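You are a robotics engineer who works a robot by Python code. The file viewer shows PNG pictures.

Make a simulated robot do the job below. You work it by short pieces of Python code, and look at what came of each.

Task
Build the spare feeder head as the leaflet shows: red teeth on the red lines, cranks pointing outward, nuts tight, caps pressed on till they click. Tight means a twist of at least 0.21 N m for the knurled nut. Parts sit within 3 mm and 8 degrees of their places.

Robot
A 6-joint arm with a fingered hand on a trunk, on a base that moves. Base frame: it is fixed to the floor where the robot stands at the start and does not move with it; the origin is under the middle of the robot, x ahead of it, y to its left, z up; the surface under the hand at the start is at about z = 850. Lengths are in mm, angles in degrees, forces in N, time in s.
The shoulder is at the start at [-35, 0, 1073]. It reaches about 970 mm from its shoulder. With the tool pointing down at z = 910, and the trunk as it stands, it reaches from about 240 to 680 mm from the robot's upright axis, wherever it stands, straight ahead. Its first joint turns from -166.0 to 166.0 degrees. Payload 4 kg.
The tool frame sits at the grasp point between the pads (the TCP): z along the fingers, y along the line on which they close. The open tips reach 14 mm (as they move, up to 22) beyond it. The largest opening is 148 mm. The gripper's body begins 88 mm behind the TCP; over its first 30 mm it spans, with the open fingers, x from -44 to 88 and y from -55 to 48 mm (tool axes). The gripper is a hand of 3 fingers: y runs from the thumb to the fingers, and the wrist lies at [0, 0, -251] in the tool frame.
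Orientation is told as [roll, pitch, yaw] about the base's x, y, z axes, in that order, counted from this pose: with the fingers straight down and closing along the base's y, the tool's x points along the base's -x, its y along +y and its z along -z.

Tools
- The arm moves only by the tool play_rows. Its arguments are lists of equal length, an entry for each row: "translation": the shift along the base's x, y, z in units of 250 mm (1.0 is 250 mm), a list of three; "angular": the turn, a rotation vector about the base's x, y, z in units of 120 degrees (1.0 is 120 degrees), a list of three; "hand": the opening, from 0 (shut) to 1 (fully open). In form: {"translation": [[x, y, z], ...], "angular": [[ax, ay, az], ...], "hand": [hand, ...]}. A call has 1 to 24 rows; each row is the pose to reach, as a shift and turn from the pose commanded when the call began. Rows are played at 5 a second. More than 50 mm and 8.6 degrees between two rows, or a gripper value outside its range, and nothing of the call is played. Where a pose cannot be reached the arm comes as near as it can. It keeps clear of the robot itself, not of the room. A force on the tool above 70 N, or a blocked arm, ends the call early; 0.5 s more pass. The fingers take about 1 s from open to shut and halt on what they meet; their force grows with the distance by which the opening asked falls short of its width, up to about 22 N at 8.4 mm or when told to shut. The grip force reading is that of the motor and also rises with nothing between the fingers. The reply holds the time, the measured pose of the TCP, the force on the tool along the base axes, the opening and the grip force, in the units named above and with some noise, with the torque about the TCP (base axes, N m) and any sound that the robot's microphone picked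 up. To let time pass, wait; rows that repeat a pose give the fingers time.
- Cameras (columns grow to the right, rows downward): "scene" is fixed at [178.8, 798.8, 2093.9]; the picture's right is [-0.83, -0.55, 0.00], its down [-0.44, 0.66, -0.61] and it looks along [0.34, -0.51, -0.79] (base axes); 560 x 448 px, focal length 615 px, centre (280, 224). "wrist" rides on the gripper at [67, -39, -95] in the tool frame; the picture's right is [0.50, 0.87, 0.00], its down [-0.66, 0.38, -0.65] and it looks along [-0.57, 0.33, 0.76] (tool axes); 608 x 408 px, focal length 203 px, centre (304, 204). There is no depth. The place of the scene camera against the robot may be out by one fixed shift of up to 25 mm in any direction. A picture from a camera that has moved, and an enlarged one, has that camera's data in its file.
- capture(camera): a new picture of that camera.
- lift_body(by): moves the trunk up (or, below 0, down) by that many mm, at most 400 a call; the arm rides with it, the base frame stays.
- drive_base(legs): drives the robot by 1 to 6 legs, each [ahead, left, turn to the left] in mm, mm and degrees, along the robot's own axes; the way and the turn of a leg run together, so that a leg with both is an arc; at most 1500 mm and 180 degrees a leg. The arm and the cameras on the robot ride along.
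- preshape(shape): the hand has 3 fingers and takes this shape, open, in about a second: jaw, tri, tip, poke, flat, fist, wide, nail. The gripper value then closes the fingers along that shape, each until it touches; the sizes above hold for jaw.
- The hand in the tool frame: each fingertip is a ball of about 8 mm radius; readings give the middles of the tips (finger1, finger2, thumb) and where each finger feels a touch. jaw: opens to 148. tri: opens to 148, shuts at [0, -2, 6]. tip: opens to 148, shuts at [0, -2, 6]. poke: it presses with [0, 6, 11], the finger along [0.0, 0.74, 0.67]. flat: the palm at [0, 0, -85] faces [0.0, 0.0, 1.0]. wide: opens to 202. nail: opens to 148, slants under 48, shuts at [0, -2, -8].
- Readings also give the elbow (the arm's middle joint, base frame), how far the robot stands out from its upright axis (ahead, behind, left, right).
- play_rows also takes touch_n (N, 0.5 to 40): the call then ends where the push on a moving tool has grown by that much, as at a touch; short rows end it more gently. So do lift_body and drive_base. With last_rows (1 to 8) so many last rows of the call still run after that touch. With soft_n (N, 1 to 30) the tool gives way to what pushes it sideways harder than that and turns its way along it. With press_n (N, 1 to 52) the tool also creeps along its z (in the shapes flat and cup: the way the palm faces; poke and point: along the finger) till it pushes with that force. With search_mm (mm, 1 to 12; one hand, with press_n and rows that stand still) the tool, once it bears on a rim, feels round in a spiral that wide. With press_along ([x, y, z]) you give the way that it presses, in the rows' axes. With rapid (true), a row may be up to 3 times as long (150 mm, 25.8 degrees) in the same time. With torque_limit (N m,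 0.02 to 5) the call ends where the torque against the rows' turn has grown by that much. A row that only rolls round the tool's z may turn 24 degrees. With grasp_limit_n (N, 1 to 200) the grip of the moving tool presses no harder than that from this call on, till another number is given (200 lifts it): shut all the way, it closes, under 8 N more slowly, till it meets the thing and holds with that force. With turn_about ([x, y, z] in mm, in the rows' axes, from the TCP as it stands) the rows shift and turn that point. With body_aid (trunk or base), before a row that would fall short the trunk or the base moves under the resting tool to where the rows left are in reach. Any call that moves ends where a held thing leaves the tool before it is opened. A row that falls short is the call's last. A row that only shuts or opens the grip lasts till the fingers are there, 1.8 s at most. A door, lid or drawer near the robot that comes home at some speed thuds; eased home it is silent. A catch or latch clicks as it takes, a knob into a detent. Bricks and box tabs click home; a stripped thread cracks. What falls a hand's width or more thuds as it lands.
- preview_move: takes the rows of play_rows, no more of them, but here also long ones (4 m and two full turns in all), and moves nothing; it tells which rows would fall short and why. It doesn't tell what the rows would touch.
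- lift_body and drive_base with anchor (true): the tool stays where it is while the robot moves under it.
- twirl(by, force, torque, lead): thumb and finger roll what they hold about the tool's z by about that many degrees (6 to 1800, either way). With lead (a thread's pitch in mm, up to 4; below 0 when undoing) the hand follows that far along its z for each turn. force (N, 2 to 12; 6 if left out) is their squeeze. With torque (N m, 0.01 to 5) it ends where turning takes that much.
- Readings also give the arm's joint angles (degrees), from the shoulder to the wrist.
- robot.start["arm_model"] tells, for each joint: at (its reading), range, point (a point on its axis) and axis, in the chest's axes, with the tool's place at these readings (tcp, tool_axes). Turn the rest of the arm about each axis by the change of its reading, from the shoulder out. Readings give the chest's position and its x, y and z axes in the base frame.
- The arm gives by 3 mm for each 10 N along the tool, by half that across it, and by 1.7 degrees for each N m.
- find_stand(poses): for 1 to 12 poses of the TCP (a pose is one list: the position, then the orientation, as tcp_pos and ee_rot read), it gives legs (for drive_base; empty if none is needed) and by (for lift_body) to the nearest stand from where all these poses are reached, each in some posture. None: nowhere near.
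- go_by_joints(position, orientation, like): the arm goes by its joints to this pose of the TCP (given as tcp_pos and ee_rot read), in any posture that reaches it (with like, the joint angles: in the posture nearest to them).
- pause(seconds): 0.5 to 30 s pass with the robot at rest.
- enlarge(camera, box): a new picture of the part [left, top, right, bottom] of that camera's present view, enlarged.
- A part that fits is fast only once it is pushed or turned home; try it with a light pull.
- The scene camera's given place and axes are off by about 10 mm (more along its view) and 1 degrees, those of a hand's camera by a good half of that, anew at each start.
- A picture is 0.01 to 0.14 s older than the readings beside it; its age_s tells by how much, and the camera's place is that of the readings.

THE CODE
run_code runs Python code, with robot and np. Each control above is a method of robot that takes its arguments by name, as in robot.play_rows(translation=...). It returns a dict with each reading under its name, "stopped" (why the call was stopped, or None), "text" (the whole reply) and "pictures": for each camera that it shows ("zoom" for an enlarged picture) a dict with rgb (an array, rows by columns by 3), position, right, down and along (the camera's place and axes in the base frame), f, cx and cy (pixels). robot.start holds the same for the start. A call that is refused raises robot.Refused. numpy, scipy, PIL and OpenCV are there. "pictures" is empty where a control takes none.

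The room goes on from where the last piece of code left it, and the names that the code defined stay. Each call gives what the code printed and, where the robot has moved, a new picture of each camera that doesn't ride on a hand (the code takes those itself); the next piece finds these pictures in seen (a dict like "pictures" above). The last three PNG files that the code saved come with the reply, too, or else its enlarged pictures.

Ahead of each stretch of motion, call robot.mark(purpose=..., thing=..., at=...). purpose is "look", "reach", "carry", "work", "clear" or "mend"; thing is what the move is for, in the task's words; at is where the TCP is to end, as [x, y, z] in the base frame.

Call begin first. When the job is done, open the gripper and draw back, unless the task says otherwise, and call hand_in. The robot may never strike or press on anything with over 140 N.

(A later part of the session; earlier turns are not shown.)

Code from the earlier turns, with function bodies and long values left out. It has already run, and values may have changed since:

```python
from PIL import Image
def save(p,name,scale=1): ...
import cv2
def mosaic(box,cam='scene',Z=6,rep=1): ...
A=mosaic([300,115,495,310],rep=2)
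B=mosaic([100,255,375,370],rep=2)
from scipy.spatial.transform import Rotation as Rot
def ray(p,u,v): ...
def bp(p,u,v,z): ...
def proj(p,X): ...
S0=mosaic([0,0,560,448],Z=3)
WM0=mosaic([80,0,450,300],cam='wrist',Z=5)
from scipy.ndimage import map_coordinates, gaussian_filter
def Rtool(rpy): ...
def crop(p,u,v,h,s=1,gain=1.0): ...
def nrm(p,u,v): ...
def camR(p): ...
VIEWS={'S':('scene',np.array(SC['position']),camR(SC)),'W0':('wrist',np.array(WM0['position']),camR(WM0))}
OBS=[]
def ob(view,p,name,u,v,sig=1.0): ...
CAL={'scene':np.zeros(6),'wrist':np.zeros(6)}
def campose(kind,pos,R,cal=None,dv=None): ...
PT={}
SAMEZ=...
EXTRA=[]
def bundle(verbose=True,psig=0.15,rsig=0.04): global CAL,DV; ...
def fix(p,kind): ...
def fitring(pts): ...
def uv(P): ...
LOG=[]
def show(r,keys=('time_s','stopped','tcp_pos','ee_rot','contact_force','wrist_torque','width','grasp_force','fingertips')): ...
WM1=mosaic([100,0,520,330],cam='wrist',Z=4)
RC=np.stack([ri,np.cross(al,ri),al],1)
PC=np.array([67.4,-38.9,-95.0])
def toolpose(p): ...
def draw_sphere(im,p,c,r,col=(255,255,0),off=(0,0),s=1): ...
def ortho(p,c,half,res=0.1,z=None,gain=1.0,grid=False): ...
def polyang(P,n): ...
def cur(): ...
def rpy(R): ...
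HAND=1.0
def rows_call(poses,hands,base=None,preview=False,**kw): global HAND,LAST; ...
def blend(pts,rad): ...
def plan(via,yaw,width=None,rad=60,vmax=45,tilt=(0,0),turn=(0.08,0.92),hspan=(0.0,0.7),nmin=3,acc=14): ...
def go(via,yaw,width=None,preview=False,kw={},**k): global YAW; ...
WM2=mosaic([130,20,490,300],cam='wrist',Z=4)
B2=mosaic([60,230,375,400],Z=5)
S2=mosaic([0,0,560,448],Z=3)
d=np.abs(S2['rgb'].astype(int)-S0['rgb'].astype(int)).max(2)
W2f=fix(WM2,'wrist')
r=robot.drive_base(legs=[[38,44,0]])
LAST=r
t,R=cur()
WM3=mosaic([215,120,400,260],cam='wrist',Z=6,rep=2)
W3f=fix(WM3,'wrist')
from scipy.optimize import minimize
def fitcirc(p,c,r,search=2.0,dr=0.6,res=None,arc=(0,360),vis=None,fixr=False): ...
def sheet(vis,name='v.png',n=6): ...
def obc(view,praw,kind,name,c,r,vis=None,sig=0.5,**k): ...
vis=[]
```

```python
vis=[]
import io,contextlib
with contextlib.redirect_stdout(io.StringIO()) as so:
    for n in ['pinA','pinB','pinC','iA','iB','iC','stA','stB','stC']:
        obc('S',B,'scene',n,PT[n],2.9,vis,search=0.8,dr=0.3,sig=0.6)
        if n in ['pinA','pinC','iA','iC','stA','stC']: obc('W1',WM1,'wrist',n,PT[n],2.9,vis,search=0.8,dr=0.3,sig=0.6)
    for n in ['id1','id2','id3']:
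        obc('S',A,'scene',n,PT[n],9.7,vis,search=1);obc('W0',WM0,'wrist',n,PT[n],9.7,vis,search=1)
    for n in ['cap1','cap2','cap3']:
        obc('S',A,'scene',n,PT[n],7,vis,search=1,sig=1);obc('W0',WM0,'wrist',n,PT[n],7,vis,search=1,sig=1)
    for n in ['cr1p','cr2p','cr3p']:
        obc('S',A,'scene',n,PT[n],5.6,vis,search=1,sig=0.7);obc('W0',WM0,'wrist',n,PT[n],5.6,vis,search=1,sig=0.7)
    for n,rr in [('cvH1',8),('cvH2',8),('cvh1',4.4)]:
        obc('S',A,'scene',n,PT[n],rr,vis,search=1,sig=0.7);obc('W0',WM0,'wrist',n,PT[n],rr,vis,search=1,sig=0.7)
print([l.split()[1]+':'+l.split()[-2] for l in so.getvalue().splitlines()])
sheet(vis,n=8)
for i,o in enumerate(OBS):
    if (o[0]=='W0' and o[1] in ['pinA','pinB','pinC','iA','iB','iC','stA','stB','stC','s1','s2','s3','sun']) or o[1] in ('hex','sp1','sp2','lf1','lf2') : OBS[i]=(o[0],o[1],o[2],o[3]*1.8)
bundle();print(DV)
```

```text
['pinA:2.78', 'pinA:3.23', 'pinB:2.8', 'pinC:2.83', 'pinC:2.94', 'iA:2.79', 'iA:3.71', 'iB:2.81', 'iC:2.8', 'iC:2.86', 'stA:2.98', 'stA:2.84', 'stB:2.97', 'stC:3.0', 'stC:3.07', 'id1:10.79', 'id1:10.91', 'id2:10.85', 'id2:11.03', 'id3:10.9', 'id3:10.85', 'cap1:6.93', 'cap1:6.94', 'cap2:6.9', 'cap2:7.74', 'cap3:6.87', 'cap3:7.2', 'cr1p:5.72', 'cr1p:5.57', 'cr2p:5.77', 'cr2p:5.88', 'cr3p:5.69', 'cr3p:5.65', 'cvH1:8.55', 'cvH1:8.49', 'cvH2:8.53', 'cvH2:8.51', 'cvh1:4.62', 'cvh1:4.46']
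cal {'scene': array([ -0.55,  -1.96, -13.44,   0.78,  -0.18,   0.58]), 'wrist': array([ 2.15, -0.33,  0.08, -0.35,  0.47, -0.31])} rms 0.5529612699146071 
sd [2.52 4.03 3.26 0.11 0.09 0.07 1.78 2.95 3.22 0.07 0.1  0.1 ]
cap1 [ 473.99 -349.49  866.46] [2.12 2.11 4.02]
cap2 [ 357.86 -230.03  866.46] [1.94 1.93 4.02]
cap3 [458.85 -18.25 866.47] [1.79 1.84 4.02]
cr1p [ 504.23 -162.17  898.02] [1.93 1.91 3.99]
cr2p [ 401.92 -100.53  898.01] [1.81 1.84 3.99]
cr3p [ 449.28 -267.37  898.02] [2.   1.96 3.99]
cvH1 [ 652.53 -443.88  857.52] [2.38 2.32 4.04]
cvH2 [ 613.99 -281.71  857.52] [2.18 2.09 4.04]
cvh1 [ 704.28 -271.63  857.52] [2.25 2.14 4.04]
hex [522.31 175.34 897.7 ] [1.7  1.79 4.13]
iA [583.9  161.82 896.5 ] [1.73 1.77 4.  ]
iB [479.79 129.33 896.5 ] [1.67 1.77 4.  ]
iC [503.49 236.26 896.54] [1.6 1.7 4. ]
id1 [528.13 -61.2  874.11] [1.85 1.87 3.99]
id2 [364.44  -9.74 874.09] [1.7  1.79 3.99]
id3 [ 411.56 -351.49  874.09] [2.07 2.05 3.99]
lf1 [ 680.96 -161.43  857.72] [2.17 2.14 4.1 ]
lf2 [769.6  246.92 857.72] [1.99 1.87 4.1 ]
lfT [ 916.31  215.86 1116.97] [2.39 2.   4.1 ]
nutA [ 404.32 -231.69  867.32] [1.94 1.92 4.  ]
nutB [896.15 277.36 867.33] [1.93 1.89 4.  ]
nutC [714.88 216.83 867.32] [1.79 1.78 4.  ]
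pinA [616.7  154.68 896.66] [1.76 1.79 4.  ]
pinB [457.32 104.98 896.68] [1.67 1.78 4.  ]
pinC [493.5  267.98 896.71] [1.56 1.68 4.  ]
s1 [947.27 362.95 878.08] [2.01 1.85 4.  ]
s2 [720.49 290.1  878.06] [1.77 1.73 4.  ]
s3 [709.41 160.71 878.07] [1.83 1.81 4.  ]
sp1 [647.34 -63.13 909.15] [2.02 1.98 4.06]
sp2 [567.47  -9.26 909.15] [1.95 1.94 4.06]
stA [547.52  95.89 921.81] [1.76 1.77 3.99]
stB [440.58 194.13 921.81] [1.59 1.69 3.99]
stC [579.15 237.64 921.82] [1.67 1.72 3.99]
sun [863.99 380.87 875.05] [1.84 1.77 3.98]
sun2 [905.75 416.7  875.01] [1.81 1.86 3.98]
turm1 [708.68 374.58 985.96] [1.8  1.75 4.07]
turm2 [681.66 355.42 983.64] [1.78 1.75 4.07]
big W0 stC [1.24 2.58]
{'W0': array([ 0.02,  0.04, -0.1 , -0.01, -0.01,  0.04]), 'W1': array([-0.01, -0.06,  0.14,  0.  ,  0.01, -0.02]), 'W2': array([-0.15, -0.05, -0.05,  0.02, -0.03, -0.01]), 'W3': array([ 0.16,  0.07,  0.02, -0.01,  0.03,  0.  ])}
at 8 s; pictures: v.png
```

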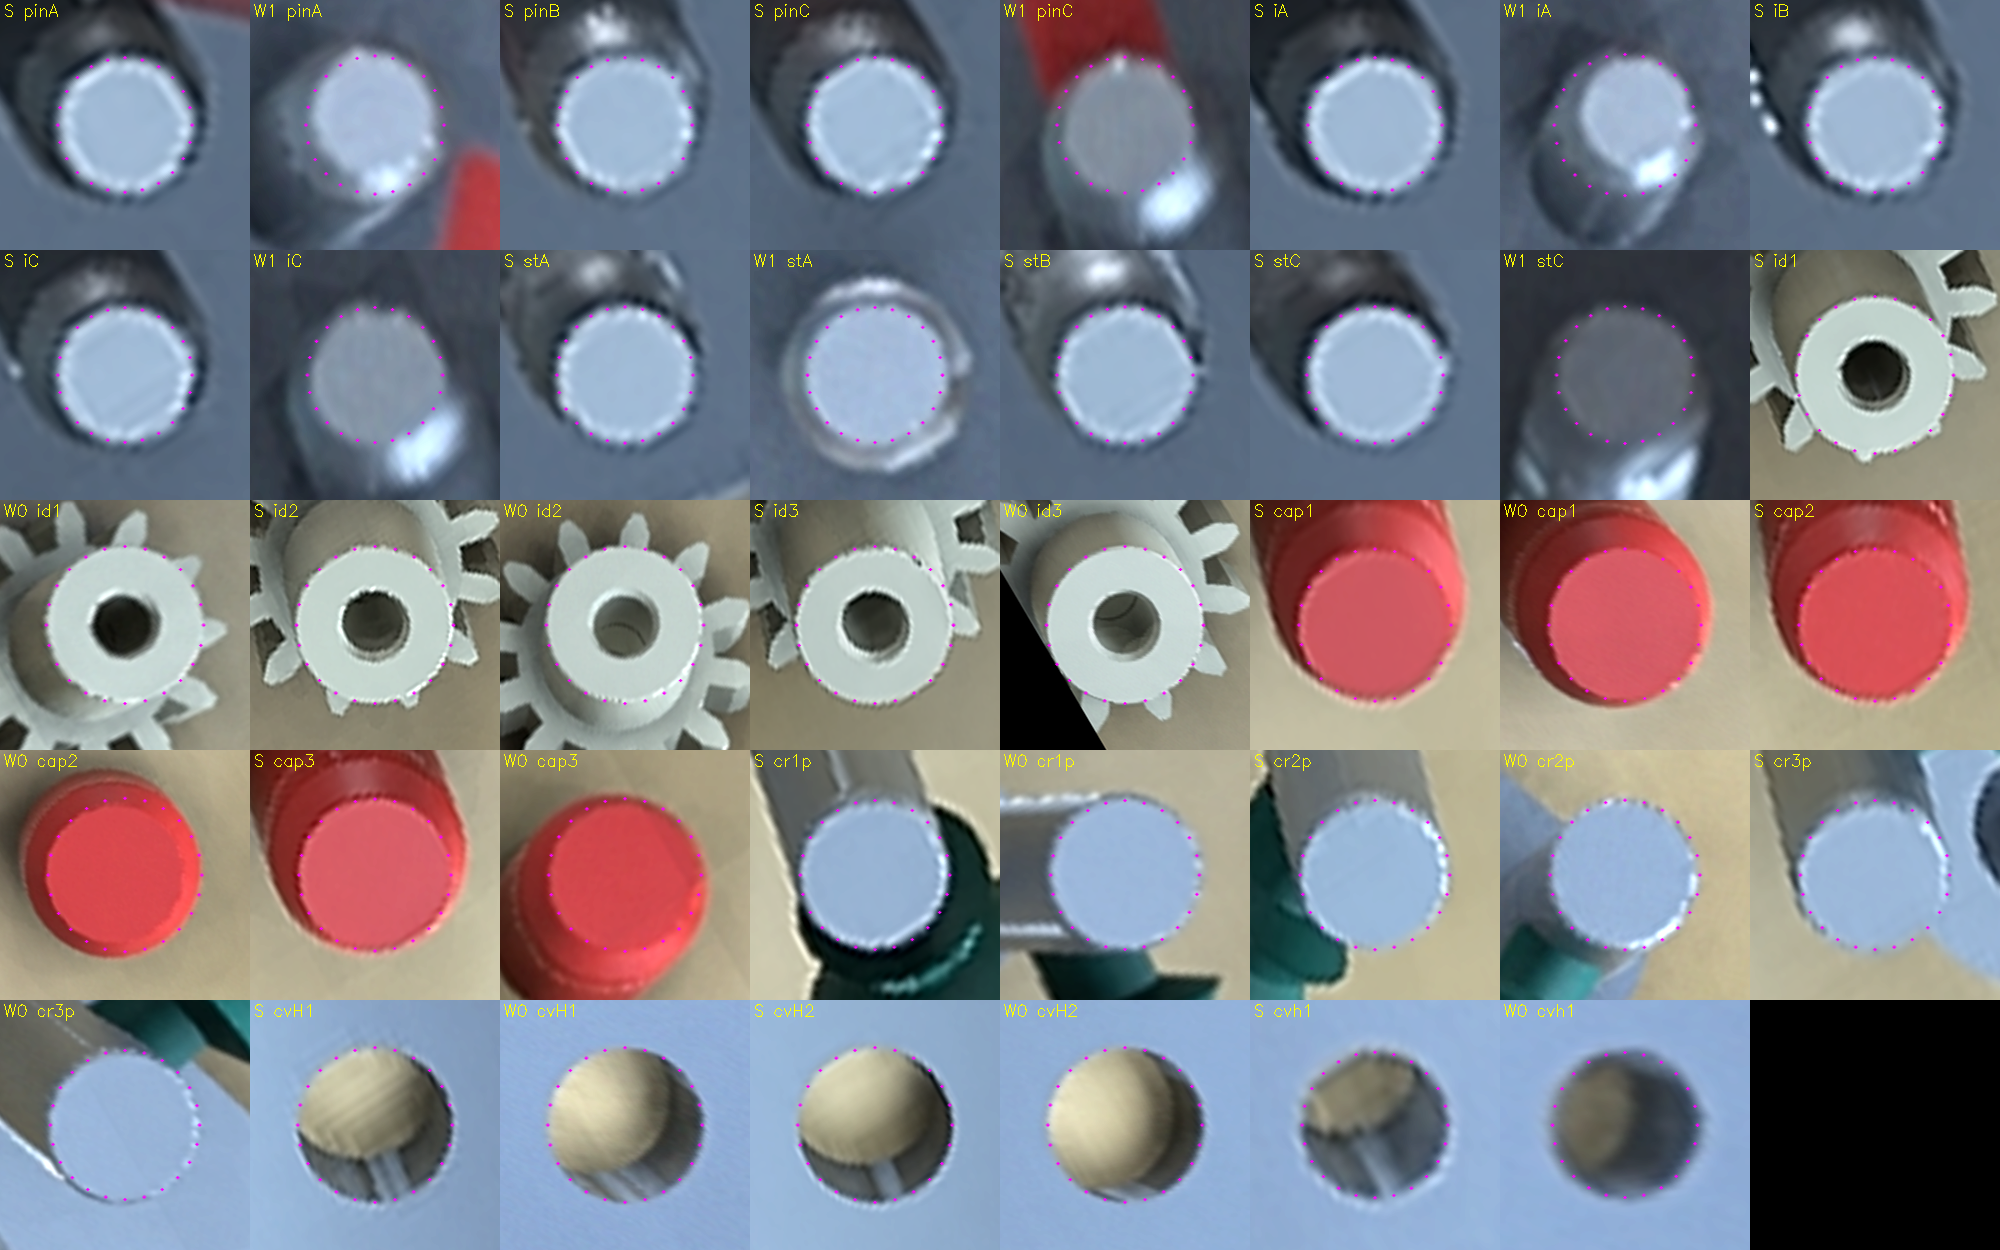

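```python
vis=[]
with contextlib.redirect_stdout(io.StringIO()) as so:
    for n in ['pinA','pinC','iA','iC']: obc('W1',WM1,'wrist',n,PT[n],2.8,vis,search=0.8,fixr=True,sig=0.8)
    for n in ['cap2','cap3']: obc('W0',WM0,'wrist',n,PT[n],6.9,vis,search=0.8,fixr=True,sig=1)
def incam(Pt,cal):
    c=cal['wrist'];pos=PC+RC@c[:3];R=RC@Rot.from_rotvec(np.radians(c[3:])).as_matrix();X=(np.array(Pt)-pos)@R;return X[:2]/X[2]
def farfinger(P,cal):
    return [(incam([-28.7,15.7,5.8],cal)[0]-9.3/1218)/(3/1218),(incam([-71.1,40.6,5.9],cal)[0]-4/812)/(2/812)]
EXTRA[:]=[farfinger]
bundle();print(DV)
```

```text
cal {'scene': array([ -0.47,  -8.83, -15.12,   0.64,  -0.24,   0.58]), 'wrist': array([-3.2 , -0.28,  0.7 , -0.42,  0.55, -0.25])} rms 0.5126568134003537 
sd [2.49 3.62 3.23 0.11 0.08 0.07 0.39 2.97 3.25 0.07 0.1  0.1 ]
cap1 [ 477.22 -353.44  865.21] [1.91 1.4  4.03]
cap2 [ 360.09 -233.9   865.21] [1.74 1.18 4.03]
cap3 [462.06 -21.68 865.22] [1.54 1.23 4.03]
cr1p [ 507.59 -165.94  896.85] [1.68 1.22 4.  ]
cr2p [ 405.03 -104.23  896.85] [1.6  1.13 4.  ]
cr3p [ 452.48 -271.31  896.85] [1.79 1.22 4.  ]
cvH1 [ 656.42 -448.21  855.61] [2.08 1.55 4.04]
cvH2 [ 617.87 -285.77  855.62] [1.86 1.36 4.04]
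cvh1 [ 708.44 -275.63  855.62] [1.87 1.45 4.04]
hex [525.72 172.34 896.69] [1.4  1.31 4.13]
iA [587.77 159.21 895.57] [1.38 1.29 4.01]
iB [483.04 126.28 895.56] [1.4  1.23 4.01]
iC [506.86 233.4  895.58] [1.29 1.23 4.01]
id1 [531.56 -64.69 872.91] [1.56 1.25 4.  ]
id2 [367.42 -13.2  872.91] [1.49 1.14 4.  ]
id3 [ 414.68 -355.45  872.9 ] [1.88 1.31 4.  ]
lf1 [ 684.75 -164.95  856.32] [1.87 1.61 4.1 ]
lf2 [774.02 244.47 856.32] [1.5  1.57 4.1 ]
lfT [ 921.57  212.66 1116.43] [1.88 1.6  4.13]
nutA [ 407.43 -235.54  866.09] [1.74 1.19 4.01]
nutB [901.1  275.13 866.1 ] [1.2  1.65 4.01]
nutC [719.   214.22 866.09] [1.32 1.41 4.01]
pinA [620.31 152.01 895.75] [1.39 1.32 4.01]
pinB [460.48 101.86 895.76] [1.41 1.22 4.01]
pinC [496.83 265.23 895.77] [1.25 1.24 4.01]
s1 [952.47 360.97 876.87] [1.25 1.65 4.01]
s2 [724.71 287.69 876.84] [1.27 1.41 4.01]
s3 [713.5  157.83 876.85] [1.39 1.39 4.01]
sp1 [651.03 -66.62 908.01] [1.73 1.43 4.08]
sp2 [571.07 -12.68 908.01] [1.67 1.39 4.08]
stA [551.    92.61 920.8 ] [1.46 1.21 4.01]
stB [443.73 191.08 920.81] [1.35 1.16 4.01]
stC [582.76 234.8  920.81] [1.32 1.27 4.01]
sun [868.7  378.96 874.15] [1.18 1.57 4.  ]
sun2 [910.67 414.95 874.11] [1.02 1.69 4.  ]
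turm1 [712.83 372.24 985.4 ] [1.37 1.46 4.1 ]
turm2 [685.69 352.99 983.04] [1.38 1.44 4.1 ]
big S sun2 [-0.67 -2.56]
{'W0': array([ 0.01, -0.01, -0.09,  0.02, -0.01,  0.02]), 'W1': array([ 0.  ,  0.04,  0.16, -0.05,  0.02, -0.01]), 'W2': array([-0.13, -0.13, -0.07,  0.04, -0.03, -0.01]), 'W3': array([ 0.16,  0.08,  0.03, -0.02,  0.03,  0.  ])}
at 8 s; pictures: none, as the robot has not moved
```

```python
def gearphase(p,c,z,N,r0,r1,dbg=False):
    th=np.radians(np.arange(0,360,0.5));rr=np.linspace(r0,r1,8)
    P=np.stack([c[0]+np.outer(rr,np.cos(th)),c[1]+np.outer(rr,np.sin(th)),np.full((8,len(th)),z)],-1);q=proj(p,P)-0.5
    im=cv2.remap(p['rgb'],q[...,0].astype(np.float32),q[...,1].astype(np.float32),cv2.INTER_LINEAR).astype(float)
    return th,im.mean(0)
def gear_outline(N,m=3.0):
    rp=N*m/2;rb=rp*np.cos(np.radians(20));ra=rp+m*0.93;rf=rp-1.2*m;inv=lambda a:np.tan(a)-a
    rs=np.linspace(max(rb,rf),ra,6);ha=[(np.pi*m/2-0.75)/2/rp+inv(np.radians(20))-inv(np.arccos(min(1,rb/r))) for r in rs]
    one=[(rf,-ha[0])]+[(r,-h) for r,h in zip(rs,ha)]+[(r,h) for r,h in zip(rs[::-1],ha[::-1])]+[(rf,ha[0])]
    return np.array([(r*np.cos(a+k*2*np.pi/N),r*np.sin(a+k*2*np.pi/N)) for k in range(N) for r,a in one])
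def rot2(a): a=np.radians(a);return np.array([[np.cos(a),-np.sin(a)],[np.sin(a),np.cos(a)]])
def resample(o,step):
    o=np.vstack([o,o[:1]]);s=np.r_[0,np.cumsum(np.linalg.norm(np.diff(o,axis=0),axis=1))];ss=np.arange(0,s[-1],step)
    f=lambda x:np.stack([np.interp(x%s[-1],s,o[:,0]),np.interp(x%s[-1],s,o[:,1])],1)
    P=f(ss);T=f(ss+0.15)-f(ss-0.15);T/=np.linalg.norm(T,axis=1)[:,None];return P,np.stack([T[:,1],-T[:,0]],1)
def fitshape(p,c,outline,period,a0=None,da=None,search=0.6,vis=None,label='',step=0.4,sgmm=None,mask=None):
    c=np.array(c,float);D=np.linalg.norm(c-np.array(p['position']));px=D/p['f'];res=max(px/1.5,0.06)
    P,Nn=resample(outline,step);half=np.linalg.norm(P,axis=1).max()+search+2
    im=np.log(ortho(p,c,half,res).astype(np.float32)+12);half=im.shape[0]*res/2;sg=max(0.25,0.8*px)/res if sgmm is None else sgmm/res
    gx=np.stack([gaussian_filter(im[...,k],sg,order=(0,1)) for k in range(3)]);gy=np.stack([-gaussian_filter(im[...,k],sg,order=(1,0)) for k in range(3)])
    sc=np.percentile(np.sqrt((gx**2+gy**2).sum(0)),95)+1e-6
    def score(x):
        Rr=rot2(x[2]);Q=P@Rr.T+x[:2];n=Nn@Rr.T;col=(Q[:,0]+half)/res-0.5;row=(half-Q[:,1])/res-0.5
        a=np.stack([map_coordinates(gx[k],[row,col],order=1) for k in range(3)]);b=np.stack([map_coordinates(gy[k],[row,col],order=1) for k in range(3)])
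        g=np.sqrt(((a*n[:,0]+b*n[:,1])**2).sum(0));tt=np.sqrt(((-a*n[:,1]+b*n[:,0])**2).sum(0))
        return -np.sqrt(np.maximum(g-tt,0)/sc+0.01).mean()
    sa=np.degrees(0.3/(half-2));angs=np.arange(0,period,sa) if a0 is None else np.arange(a0-da,a0+da+1e-6,sa)
    g=np.linspace(-search,search,2*int(np.ceil(search/0.45))+1) if search>0 else [0]
    cand=sorted([(score(np.array([x,y,a])),x,y,a) for x in g for y in g for a in angs])[:3]
    b=min([minimize(score,k[1:],method='Nelder-Mead',options=dict(xatol=0.01,fatol=1e-5,initial_simplex=np.array(k[1:])+np.vstack([np.zeros(3),np.diag([.2,.2,sa*.6])]))) for k in cand],key=lambda s:s.fun)
    x=b.x;out=c+[x[0],x[1],0]
    if vis is not None:
        k=half/250;v=ortho(p,out,half,k);v=np.clip(v*min(2.5,220/max(np.percentile(v,98),1)),0,255).astype(np.uint8)
        for q in (resample(outline,step*2)[0]@rot2(x[2]).T): cv2.circle(v,(int(round((249.5+q[0]/k)*16)),int(round((249.5-q[1]/k)*16))),12,(255,0,255),-1,cv2.LINE_AA,4)
        cv2.putText(v,label+' %.1f'%x[2],(3,18),0,0.6,(255,255,0),1);vis.append(v)
    print(label,out,'angle',round(x[2],2),'score',round(-b.fun,2));return out,x[2]
G30,G12,G10=gear_outline(30),gear_outline(12),gear_outline(10)
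vis=[];fitshape(fix(WM3,'wrist'),PT['sun2']-[0,0,10],G30,12,vis=vis,label='sun W3',step=0.8);sheet(vis)
def line(target,yaw=None,steps=(),width=None,tilt=(0,0),**kw):
    """straight rows: steps = list of positions"""
    pass
def down(zs,xy=None,yaw=None,width=None,**kw):
    t,R=cur();xy=t[:2] if xy is None else xy;Q=R if yaw is None else Rtool([0,0,yaw]);h=HAND if width is None else width/148
    r=rows_call([(np.r_[xy,z],Q) for z in zs],[h]*len(zs),(t,R),**kw);t,R=cur()
    print('down: t',r['time_s'],'stopped',r['stopped'],'at',t,'rpy',rpy(R),'F',r['contact_force'],'T',r['wrist_torque'],'w',r['width'],'g',r['grasp_force']);return r
r=go([np.r_[PT['sun2'][:2],905],np.r_[PT['sun2'][:2],884]],30,46,rad=15,acc=10)
r=down(np.arange(883,868,-1.0),xy=PT['sun2'][:2],yaw=30,touch_n=2.5)
print(r['text'])
```

```text
sun W3 [910.86 413.29 864.11] angle 6.99 score 0.38
go: 5 rows; t 9.8 stopped None at [911.34 416.72 883.44] err [ 0.67  1.77 -0.56] rpy [ 0.1   0.11 30.11] F [0.0, -0.6, -0.9] w 46.0 g 0.1
down: t 12.6 stopped stopped in row 12: the force on the tool changed by as much as was asked; the commanded pose now lies on the row's line, as far along as the tool got at [909.15 414.24 876.27] rpy [ 0.11  0.   30.15] F [0.4, 0.1, 0.9] T [-0.02, 0.03, -0.03] w 46.3 g 0.1
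time_s: 12.6
tcp_pos: [909.8, 413.2, 876.0]
ee_rot: [0.0, 0.0, 30.2]
contact_force: [0.4, 0.1, 0.9]
wrist_torque: [-0.02, 0.03, -0.03]
width: 46.3
grasp_force: 0.1
shape: jaw
fingertips: [[27.6, 15.3, 5.8], [-26.8, 15.6, 6.3], [0.3, -30.6, 6.0]]
touch: [[27.9, 14.2, 16.2], -, -]
joint angles: [-9.6, 54.6, 0.0, 44.5, -1.6, 71.3, -110.5]
elbow: [572.9, 359.6, 1204.9]
joints allow a turn about the tool's z of: [280.0, -60.0]
trunk travel left (down, up): [-225.0, 92.0]
robot x, y, heading: [261.4, 303.8, -0.4]
stands out: [698.0, 302.0, 356.0, 260.0]
chest position: [195.6, 305.4, 1078.1]
chest axes: [[0.9857, -0.0049, -0.1686], [0.005, 1.0, 0.0], [0.1686, -0.0008, 0.9857]]
stopped in row 12: the force on the tool changed by as much as was asked; the commanded pose now lies on the row's line, as far along as the tool got
at 13 s; pictures: scene, v.png
```

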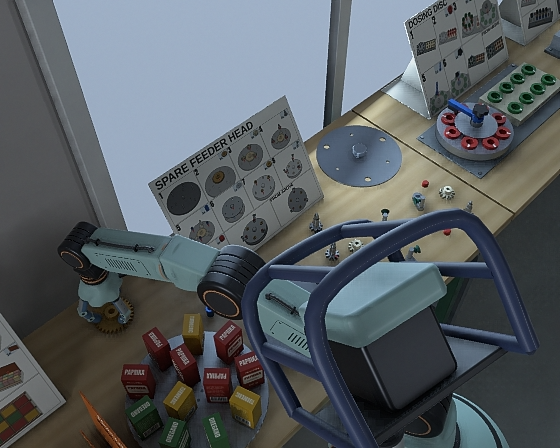

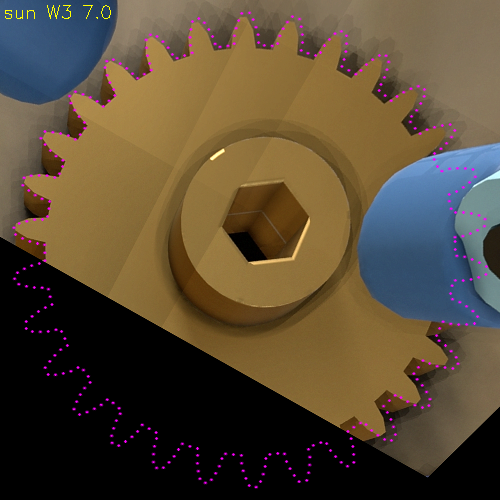

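```python
def wshot(name,box=(215,110,400,260),Z=6,rep=1,gain=None,out=True):
    p=mosaic(list(box),cam='wrist',Z=Z,rep=rep);VIEWS[name]=('wrist',np.array(p['position']),camR(p));WS[name]=p
    if out:
        g=gain or min(2.2,230/np.percentile(p['rgb'],99));Image.fromarray(np.clip(p['rgb']*g,0,255).astype(np.uint8)).save(name+'.png')
    return p
WS={'W0':WM0,'W1':WM1,'W2':WM2,'W3':WM3}
p4=wshot('W4',box=(200,90,410,290),out=False)
def tipcentre(r):
    T=np.array(r['fingertips']);A_=np.c_[2*T[:,:2],np.ones(3)];s=np.linalg.solve(A_,(T[:,:2]**2).sum(1));return s[:2],np.sqrt(s[2]+s[0]**2+s[1]**2),T[:,2]
def grip(width=0,dz=0.0,n=2,**kw):
    t,R=cur();r=rows_call([(t+[0,0,dz],R)]*n,[width/148]*n,(t,R),**kw);t2,R=cur()
    print('grip: t',r['time_s'],'stopped',r['stopped'],'at',t2,'moved',t2-t,'rpy',rpy(R),'F',r['contact_force'],'w',r['width'],'g',r['grasp_force'],'\n tips',r['fingertips'],'touch',r.get('touch'),'centre',tipcentre(r));return r
r=grip(0,dz=0.3)
p5=wshot('W5',box=(200,90,410,290))
```

```text
grip: t 14.1 stopped None at [909.83 414.03 875.45] moved [ 0.68 -0.21 -0.81] rpy [ 0.08  0.   30.19] F [-0.7, -0.3, -0.3] w 28.7 g 22.0 
 tips [[18.5, 10.7, 4.6], [-17.2, 10.0, 4.9], [-0.2, -21.3, 5.1]] touch [[14.2, 8.0, 4.8], [-12.2, 6.9, 5.7], [-0.1, -16.0, 4.6]] centre (array([ 0.86, -0.46]), np.float64(20.870393780507598), array([4.6, 4.9, 5.1]))
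at 14 s; pictures: scene, W5.png
```

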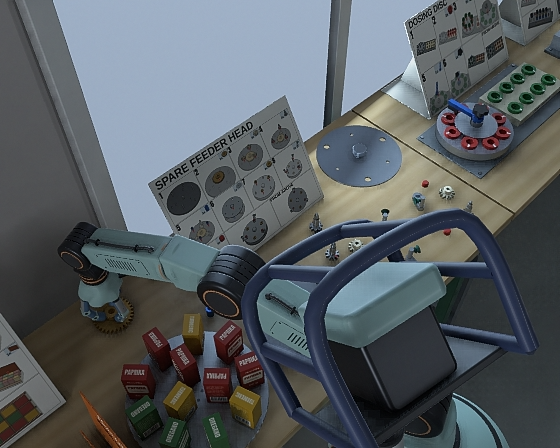

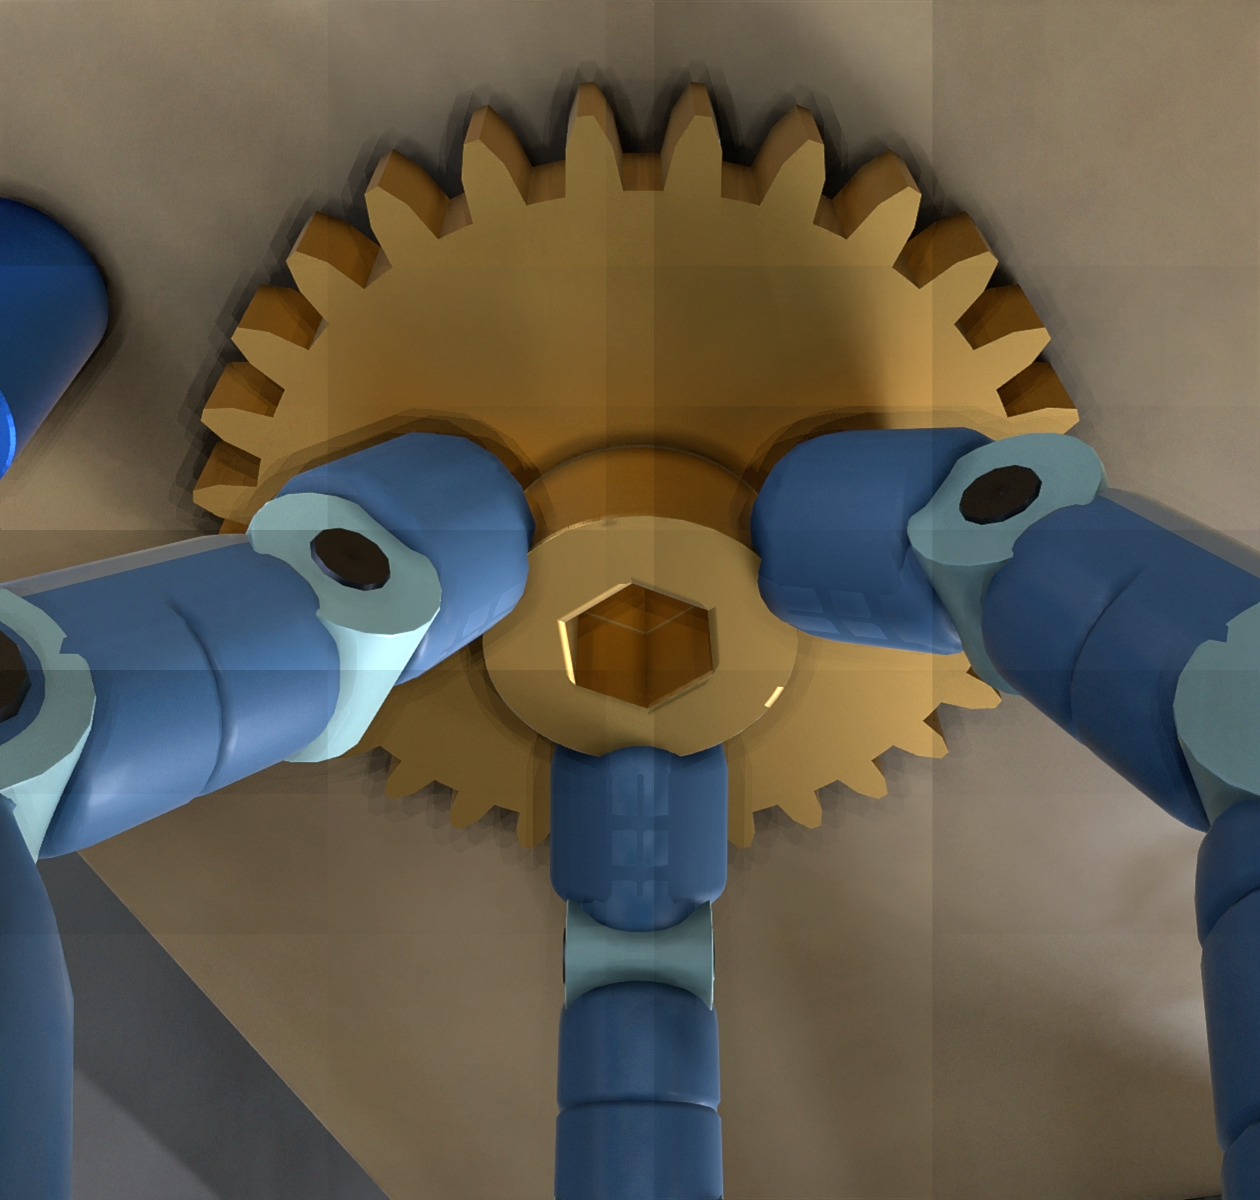

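```python
for nm in ('W4','W5'):
    print(nm,toolpose(WS[nm])[0])
a=p4['rgb'][150:520,0:130].astype(np.float32);b=p5['rgb'][150:520,0:130].astype(np.float32)
ga=np.log(a[...,2]+5)-np.log(a[...,0]+5);gb=np.log(b[...,2]+5)-np.log(b[...,0]+5)
cc,Wm=cv2.findTransformECC(ga,gb,np.eye(2,3,dtype=np.float32),cv2.MOTION_TRANSLATION,(3,200,1e-6));print('image shift',Wm[:,2],cc)
X=bp(fix(p4,'wrist'),80,280,856);print('predicted',proj(fix(p5,'wrist'),X)-[80,280])
vis=[]
for nm in ('W3','W4','W5'):
    pf=fix(WS[nm],'wrist')
    for z in (862,):
        fitshape(pf,np.r_[910.6,414.2,z],G30,12,a0=7,da=2,search=1.4,vis=vis,label=nm+' z%d'%z,step=0.8)
    print(fitcirc(pf,[910.6,414.5,874],15.8))
sheet(vis)
```

```text
W4 [909.15 414.24 876.27]
W5 [909.83 414.03 875.45]
image shift [-3.43  1.62] 0.9838685097905299
predicted [4.27 1.51]
W3 z862 [910.71 414.15 862.  ] angle 6.6 score 0.56
(array([910.85, 414.73, 874.  ]), np.float64(16.008379327945846), np.float64(1.3622587260080976))
W4 z862 [910.02 414.99 862.  ] angle 6.55 score 0.61
(array([910.33, 415.69, 874.  ]), np.float64(16.07908485306838), np.float64(1.353109478604045))
W5 z862 [910.69 414.63 862.  ] angle 6.53 score 0.61
(array([910.97, 415.36, 874.  ]), np.float64(16.087445432471114), np.float64(0.9514744821671521))
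at 14 s; pictures: v.png
```

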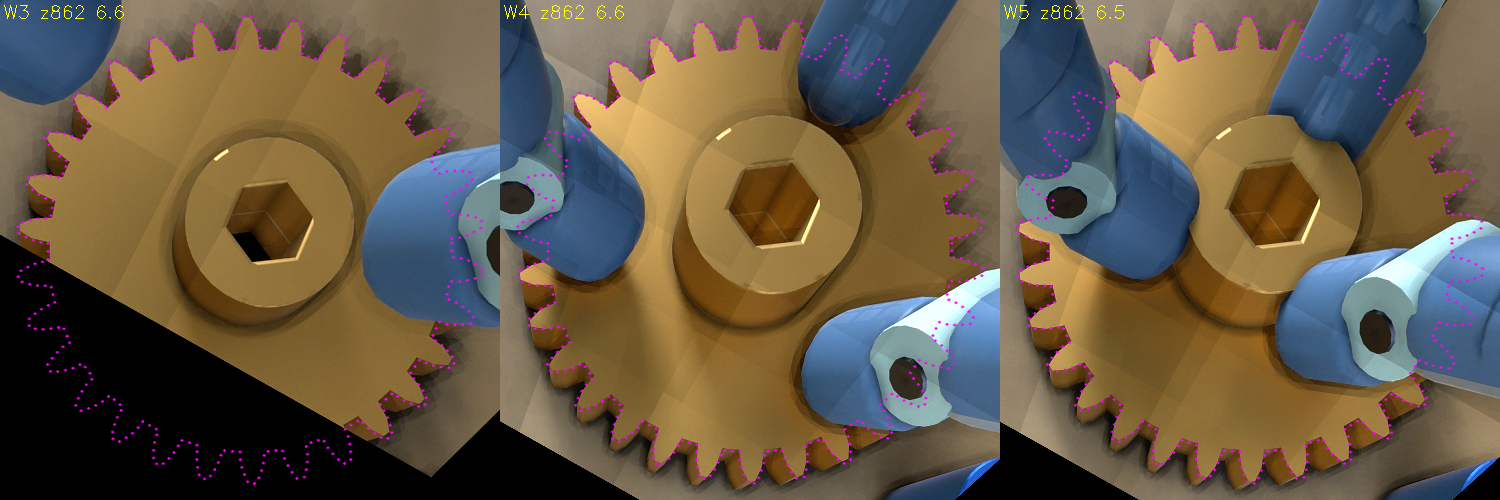

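```python
def quiet(fn,*a,**k):
    with contextlib.redirect_stdout(io.StringIO()) as so: o=fn(*a,**k)
    return o,so.getvalue()
def fitfull(p,c,outline,a0,free='z',step=0.6,sgmm=0.2):
    """refine x,y,angle and z (or scale) directly in the picture"""
    im=np.log(p['rgb'].astype(np.float32)+12);c=np.array(c,float);px=np.linalg.norm(c-p['position'])/p['f']
    P,Nn=resample(outline,step);x=np.array([0,0,a0,0.])
    for sg in (max(1.2,0.45/px),max(1.0,sgmm/px)):
        gx=[gaussian_filter(im[...,k],sg,order=(0,1)) for k in range(3)];gy=[gaussian_filter(im[...,k],sg,order=(1,0)) for k in range(3)]
        def sc(x):
            Rr=rot2(x[2]);s=1+x[3]/100 if free=='s' else 1;z=c[2]+(x[3] if free=='z' else 0)
            Q=s*P@Rr.T+c[:2]+x[:2]+((c[:2]-p['position'][:2])/(c[2]-p['position'][2])*(z-c[2]));n=Nn@Rr.T;T=np.stack([-n[:,1],n[:,0]],1)
            q=proj(p,np.c_[Q,np.full(len(Q),z)]);tq=proj(p,np.c_[Q+0.1*T,np.full(len(Q),z)])-q;tq/=np.linalg.norm(tq,axis=1)[:,None];q=q-0.5
            a=np.stack([map_coordinates(g,[q[:,1],q[:,0]],order=1) for g in gx]);b=np.stack([map_coordinates(g,[q[:,1],q[:,0]],order=1) for g in gy])
            g=np.sqrt(((a*tq[:,1]-b*tq[:,0])**2).sum(0));tt=np.sqrt(((a*tq[:,0]+b*tq[:,1])**2).sum(0))
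            return -np.sqrt(np.maximum(g-tt,0)*sg+0.002).mean()
        x=minimize(sc,x,method='Nelder-Mead',options=dict(xatol=0.005,fatol=1e-7,initial_simplex=x+np.vstack([np.zeros(4),np.diag([.2,.2,.3,.6])]))).x
    z=c[2]+(x[3] if free=='z' else 0)
    return np.r_[c[:2]+x[:2]+((c[:2]-p['position'][:2])/(c[2]-p['position'][2])*(z-c[2])),z],x[2],x[3]
(o,a),_=quiet(fitshape,fix(B,'scene'),np.r_[PT['sun'][:2],862],G30,12,a0=6.6,da=1,search=1.4,step=0.8)
o,a,s=fitfull(fix(B,'scene'),o,G30,a,'s');print('scene',o,a,s);G30=G30*(1+s/100)
INC={}
for nm,c in (('W3',[910.71,414.15,862]),('W4',[910.02,414.99,862]),('W5',[910.69,414.63,862])):
    pf=fix(WS[nm],'wrist');o,a,s=fitfull(pf,c,G30,6.55);INC[nm]=camR(pf).T@(o-pf['position']);print(nm,o,a,INC[nm])
    if nm!='W5': ob(nm,WS[nm],'sunF',*proj(pf,o),0.7)
obc('W4',WS['W4'],'wrist','sun2',[910.33,415.69,874],16)
def tool_of_cam(Xc,cal):
    c=cal['wrist'];return PC+RC@c[:3]+RC@Rot.from_rotvec(np.radians(c[3:])).as_matrix()@Xc
def held(P,cal):
    return np.r_[(tool_of_cam(INC['W5'],cal)-[0.8,-0.6,15.8])/[0.4,0.4,0.5],(P['sunF'][:2]-P['sun2'][:2])/0.1,(P['sunF'][2]-860)/0.3]
EXTRA[:]=[farfinger,held]
OBS[:]=[o for o in OBS if not(o[0]=='S' and o[1]=='sun2')]
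bundle(psig=0.5,rsig=0.06);print(DV);print(tool_of_cam(INC['W5'],CAL))
```

```text
scene [868.26 379.13 862.  ] 7.093428047828596 -0.2511756880929816
W3 [911.01 415.01 860.48] 6.573846638853524 [-10.87 -46.07 167.59]
W4 [910.22 415.53 861.22] 6.570150814908038 [  1.64 -12.59 134.45]
W5 [910.88 415.2  861.18] 6.582297939195897 [  1.61 -12.17 133.79]
W4 sun2 [910.33 415.69 874.  ] 16.08 1.37
cal {'scene': array([ -1.19,  -5.4 , -13.46,   0.73,  -0.12,   0.62]), 'wrist': array([-3.02, -3.09,  0.22, -0.41,  0.5 , -0.2 ])} rms 0.3850652105554445 
sd [2.63 2.78 1.51 0.11 0.1  0.06 0.33 0.5  0.44 0.08 0.08 0.11]
cap1 [ 474.7  -355.16  863.58] [1.16 1.04 0.8 ]
cap2 [ 357.58 -235.26  863.58] [0.97 0.88 0.8 ]
cap3 [459.95 -22.87 863.59] [0.76 0.73 0.8 ]
cr1p [ 505.35 -167.38  895.17] [0.85 0.7  0.69]
cr2p [ 402.78 -105.42  895.17] [0.77 0.71 0.69]
cr3p [ 450.07 -272.86  895.17] [0.97 0.83 0.7 ]
cvH1 [ 653.69 -450.01  854.43] [1.35 1.08 0.84]
cvH2 [ 615.31 -287.38  854.43] [1.05 0.82 0.84]
cvh1 [ 705.89 -277.35  854.43] [1.11 0.83 0.84]
hex [523.93 171.27 894.99] [0.68 0.77 1.21]
iA [585.93 158.03 893.86] [0.58 0.6  0.67]
iB [481.17 125.24 893.85] [0.62 0.7  0.68]
iC [505.14 232.36 893.86] [0.56 0.65 0.67]
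id1 [529.43 -66.04 871.27] [0.76 0.65 0.65]
id2 [365.24 -14.23 871.26] [0.72 0.73 0.65]
id3 [ 412.1  -357.1   871.26] [1.09 1.01 0.66]
lf1 [ 682.71 -166.36  854.62] [1.07 1.   1.07]
lf2 [772.17 242.94 854.62] [0.91 0.82 1.07]
lfT [ 919.7   211.28 1114.51] [1.25 0.9  1.17]
nutA [ 404.99 -236.97  864.47] [0.94 0.83 0.63]
nutB [899.44 273.1  864.47] [0.62 0.59 0.63]
nutC [717.13 212.8  864.48] [0.57 0.56 0.62]
pinA [618.45 150.78 894.04] [0.59 0.6  0.67]
pinB [458.58 100.84 894.04] [0.63 0.72 0.67]
pinC [495.15 264.21 894.05] [0.56 0.66 0.67]
s1 [950.45 359.19 875.32] [0.69 0.69 0.59]
s2 [722.85 286.29 875.29] [0.55 0.57 0.58]
s3 [711.53 156.48 875.3 ] [0.59 0.57 0.59]
sp1 [649.05 -67.88 906.32] [0.91 0.8  1.01]
sp2 [569.05 -13.99 906.32] [0.92 0.86 1.01]
stA [549.13  91.52 919.08] [0.59 0.6  0.66]
stB [441.96 190.21 919.08] [0.6  0.69 0.66]
stC [581.02 233.67 919.08] [0.54 0.58 0.66]
sun [866.62 377.37 872.93] [0.59 0.65 0.35]
sun2 [909.06 412.8  872.94] [0.51 0.6  0.32]
sunF [909.04 412.82 860.  ] [0.51 0.6  0.29]
turm1 [711.22 370.99 983.45] [0.81 0.75 1.08]
turm2 [684.08 351.78 981.09] [0.79 0.74 1.08]
{'W0': array([ 0.11,  0.17, -0.57,  0.03, -0.02,  0.02]), 'W1': array([-0.09,  0.15,  0.76, -0.04,  0.03, -0.03]), 'W2': array([ 0.07, -0.21, -0.12,  0.01, -0.  ,  0.01]), 'W3': array([ 0.45,  0.12,  0.03, -0.  ,  0.01,  0.  ]), 'W4': array([-0.36, -0.22,  0.03,  0.01, -0.01, -0.  ]), 'W5': array([ 0.,  0.,  0.,  0., -0., -0.])}
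[ 0.68 -0.72 15.77]
at 14 s; pictures: none, as the robot has not moved
```

```python
EST=np.array([909.35,413.85,875.85]);ESTE=np.array([0.08,0.02,30.16]);PV=0.1;PVE=0.001;YAW=30.16
def meas(r=None):
    p=robot.capture(camera='wrist')['pictures']['wrist'];t,R=toolpose(p);e=rpy(R)
    if r is not None:
        t=0.65*t+0.35*np.array(r['tcp_pos']);d=np.array(r['ee_rot'])-e;e=e+0.3*((d+180)%360-180)
    return t,e
def cur(): return EST.copy(),Rtool(ESTE)
def fuse(r,pred,prede,q,qe):
    global EST,ESTE,PV,PVE,INNOV
    t,e=meas(r);Pp=PV+q;K=Pp/(Pp+0.2);INNOV=t-pred;EST=pred+K*INNOV;PV=(1-K)*Pp
    Pp=PVE+qe;K=Pp/(Pp+0.003);ESTE=prede+K*((e-prede+180)%360-180);PVE=(1-K)*Pp
def rows_call(poses,hands,base=None,preview=False,**kw):
    global LAST,HAND
    t,R=cur() if base is None else base
    tr=[((np.array(P)-t)/250).tolist() for P,Q in poses]
    an=[(Rot.from_matrix(Q@R.T).as_rotvec(degrees=True)/120).tolist() for P,Q in poses]
    if preview: return robot.preview_move(translation=tr,angular=an,hand=list(map(float,hands)))
    r=robot.play_rows(translation=tr,angular=an,hand=list(map(float,hands)),**kw);LAST=r;HAND=hands[-1];LOG.append(r['text'])
    L=np.linalg.norm(poses[-1][0]-t);e=rpy(poses[-1][1]);e[2]=ESTE[2]+((e[2]-ESTE[2]+180)%360-180)
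    free=not r['stopped'] and not any(k in kw for k in('press_n','soft_n','search_mm'))
    q=np.full(3,(0.08+0.003*L)**2)
    if not free: q=np.full(3,100.) if any(k in kw for k in('press_n','soft_n','search_mm')) else q+(np.abs(poses[-1][0]-t)*3)**2
    fuse(r,np.array(poses[-1][0],float),e,q,(0.02+0.0003*L)**2 if free else 0.003+(e[2]-ESTE[2])**2*9)
    return r
def st(r,tag=''):
    ex={k:v for k,v in r.items() if k in('sound','sounds','heard','mean force','touch')}
    print(tag,'t',r['time_s'],'| stop',r['stopped'],'| est',EST,'innov',INNOV,'rpy',ESTE,'| F',r['contact_force'],'T',r['wrist_torque'],'w',r['width'],'g',r['grasp_force'],ex if ex else '')
    known=('time_s','tcp_pos','ee_rot','contact_force','wrist_torque','width','grasp_force','shape','fingertips','touch','joint angles','elbow','joints allow','trunk travel','robot x','stands out','chest p','chest a','stopped in')
    for l in r['text'].splitlines():
        if not l.startswith(known): print('   >>',l)
def go(via,yaw,width=None,preview=False,kw={},**k):
    global YAW
    poses,H,base=plan(via,yaw,width,**k)
    if preview:
        idx=np.unique(np.linspace(0,len(poses)-1,min(24,len(poses))).round().astype(int))
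        r=rows_call([poses[i] for i in idx],H[idx],base,preview=True);print(len(poses),'rows;',r['text'].splitlines()[0]);return r
    nc=int(np.ceil(len(poses)/24));sz=int(np.ceil(len(poses)/nc))
    for i in range(0,len(poses),sz):
        r=rows_call(poses[i:i+sz],H[i:i+sz],base,**kw);base=poses[min(i+sz,len(poses))-1]
        if r['stopped']: break
    YAW=yaw;st(r,'go %d rows'%len(poses));return r
def down(zs,xy=None,yaw=None,width=None,tilt=(0,0),**kw):
    global YAW
    t,R=cur();xy=t[:2] if xy is None else xy;Q=R if yaw is None else Rtool([tilt[0],tilt[1],yaw]);h=HAND if width is None else width/148
    if yaw is not None: YAW=yaw
    r=rows_call([(np.r_[xy,z],Q) for z in zs],[h]*len(zs),(t,R),**kw);st(r,'down');return r
def grip(width=0,dz=0.0,n=2,**kw):
    t,R=cur();r=rows_call([(t+[0,0,dz],R)]*n,[width/148]*n,(t,R),**kw);st(r,'grip');print('   tips',r['fingertips'],tipcentre(r)[:2]);return r
CEN=np.array([524.06,171.88]);ANG=-12.6
def tcp_for(xy,yaw,off): return np.array(xy)-(Rtool([0,0,yaw])@np.r_[off[:2],0])[:2]
yaw=30.16+ANG-6.57;xy=tcp_for(CEN,yaw,[0.68,-0.72])
via=[[905,412,1010],[790,320,1045],np.r_[xy+[10,6],1010],np.r_[xy,931]]
via=[[909,414,990],[790,320,1045],np.r_[xy,1020],np.r_[xy,931]]
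pr=go(via,yaw,preview=True,rad=70,acc=10,vmax=42)
if not pr['would fall short']:
    robot.mark(purpose='carry',thing='sun gear',at=[float(xy[0]),float(xy[1]),902])
    r=go(via,yaw,rad=70,acc=10,vmax=42)
    p6=wshot('W6',box=(100,0,510,290),Z=4)
```

```text
20 rows; every row is in reach
Traceback (most recent call last):
  File "code26", line 56, in <module>
    if not pr['would fall short']:
           ~~^^^^^^^^^^^^^^^^^^^^
KeyError: 'would fall short'
at 14 s; pictures: scene
```

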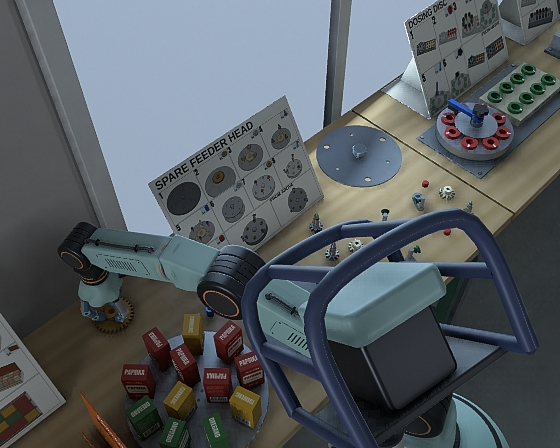

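```python
robot.mark(purpose='carry',thing='sun gear',at=[float(xy[0]),float(xy[1]),902])
r=go(via,yaw,rad=70,acc=10,vmax=42)
p6=wshot('W6',box=(100,0,510,290),Z=4)
```

```text
go 20 rows t 18.5 | stop None | est [524.85 173.42 930.86] innov [ 0.28  0.77 -0.15] rpy [ 0.1   0.1  11.05] | F [0.6, -0.1, -6.3] T [0.03, -0.01, 0.0] w 28.4 g 21.8 {'touch': [[13.4, 8.5, 4.4], [-13.2, 7.6, 4.9], [-0.1, -17.2, 5.0]]}
at 19 s; pictures: scene, W6.png
```

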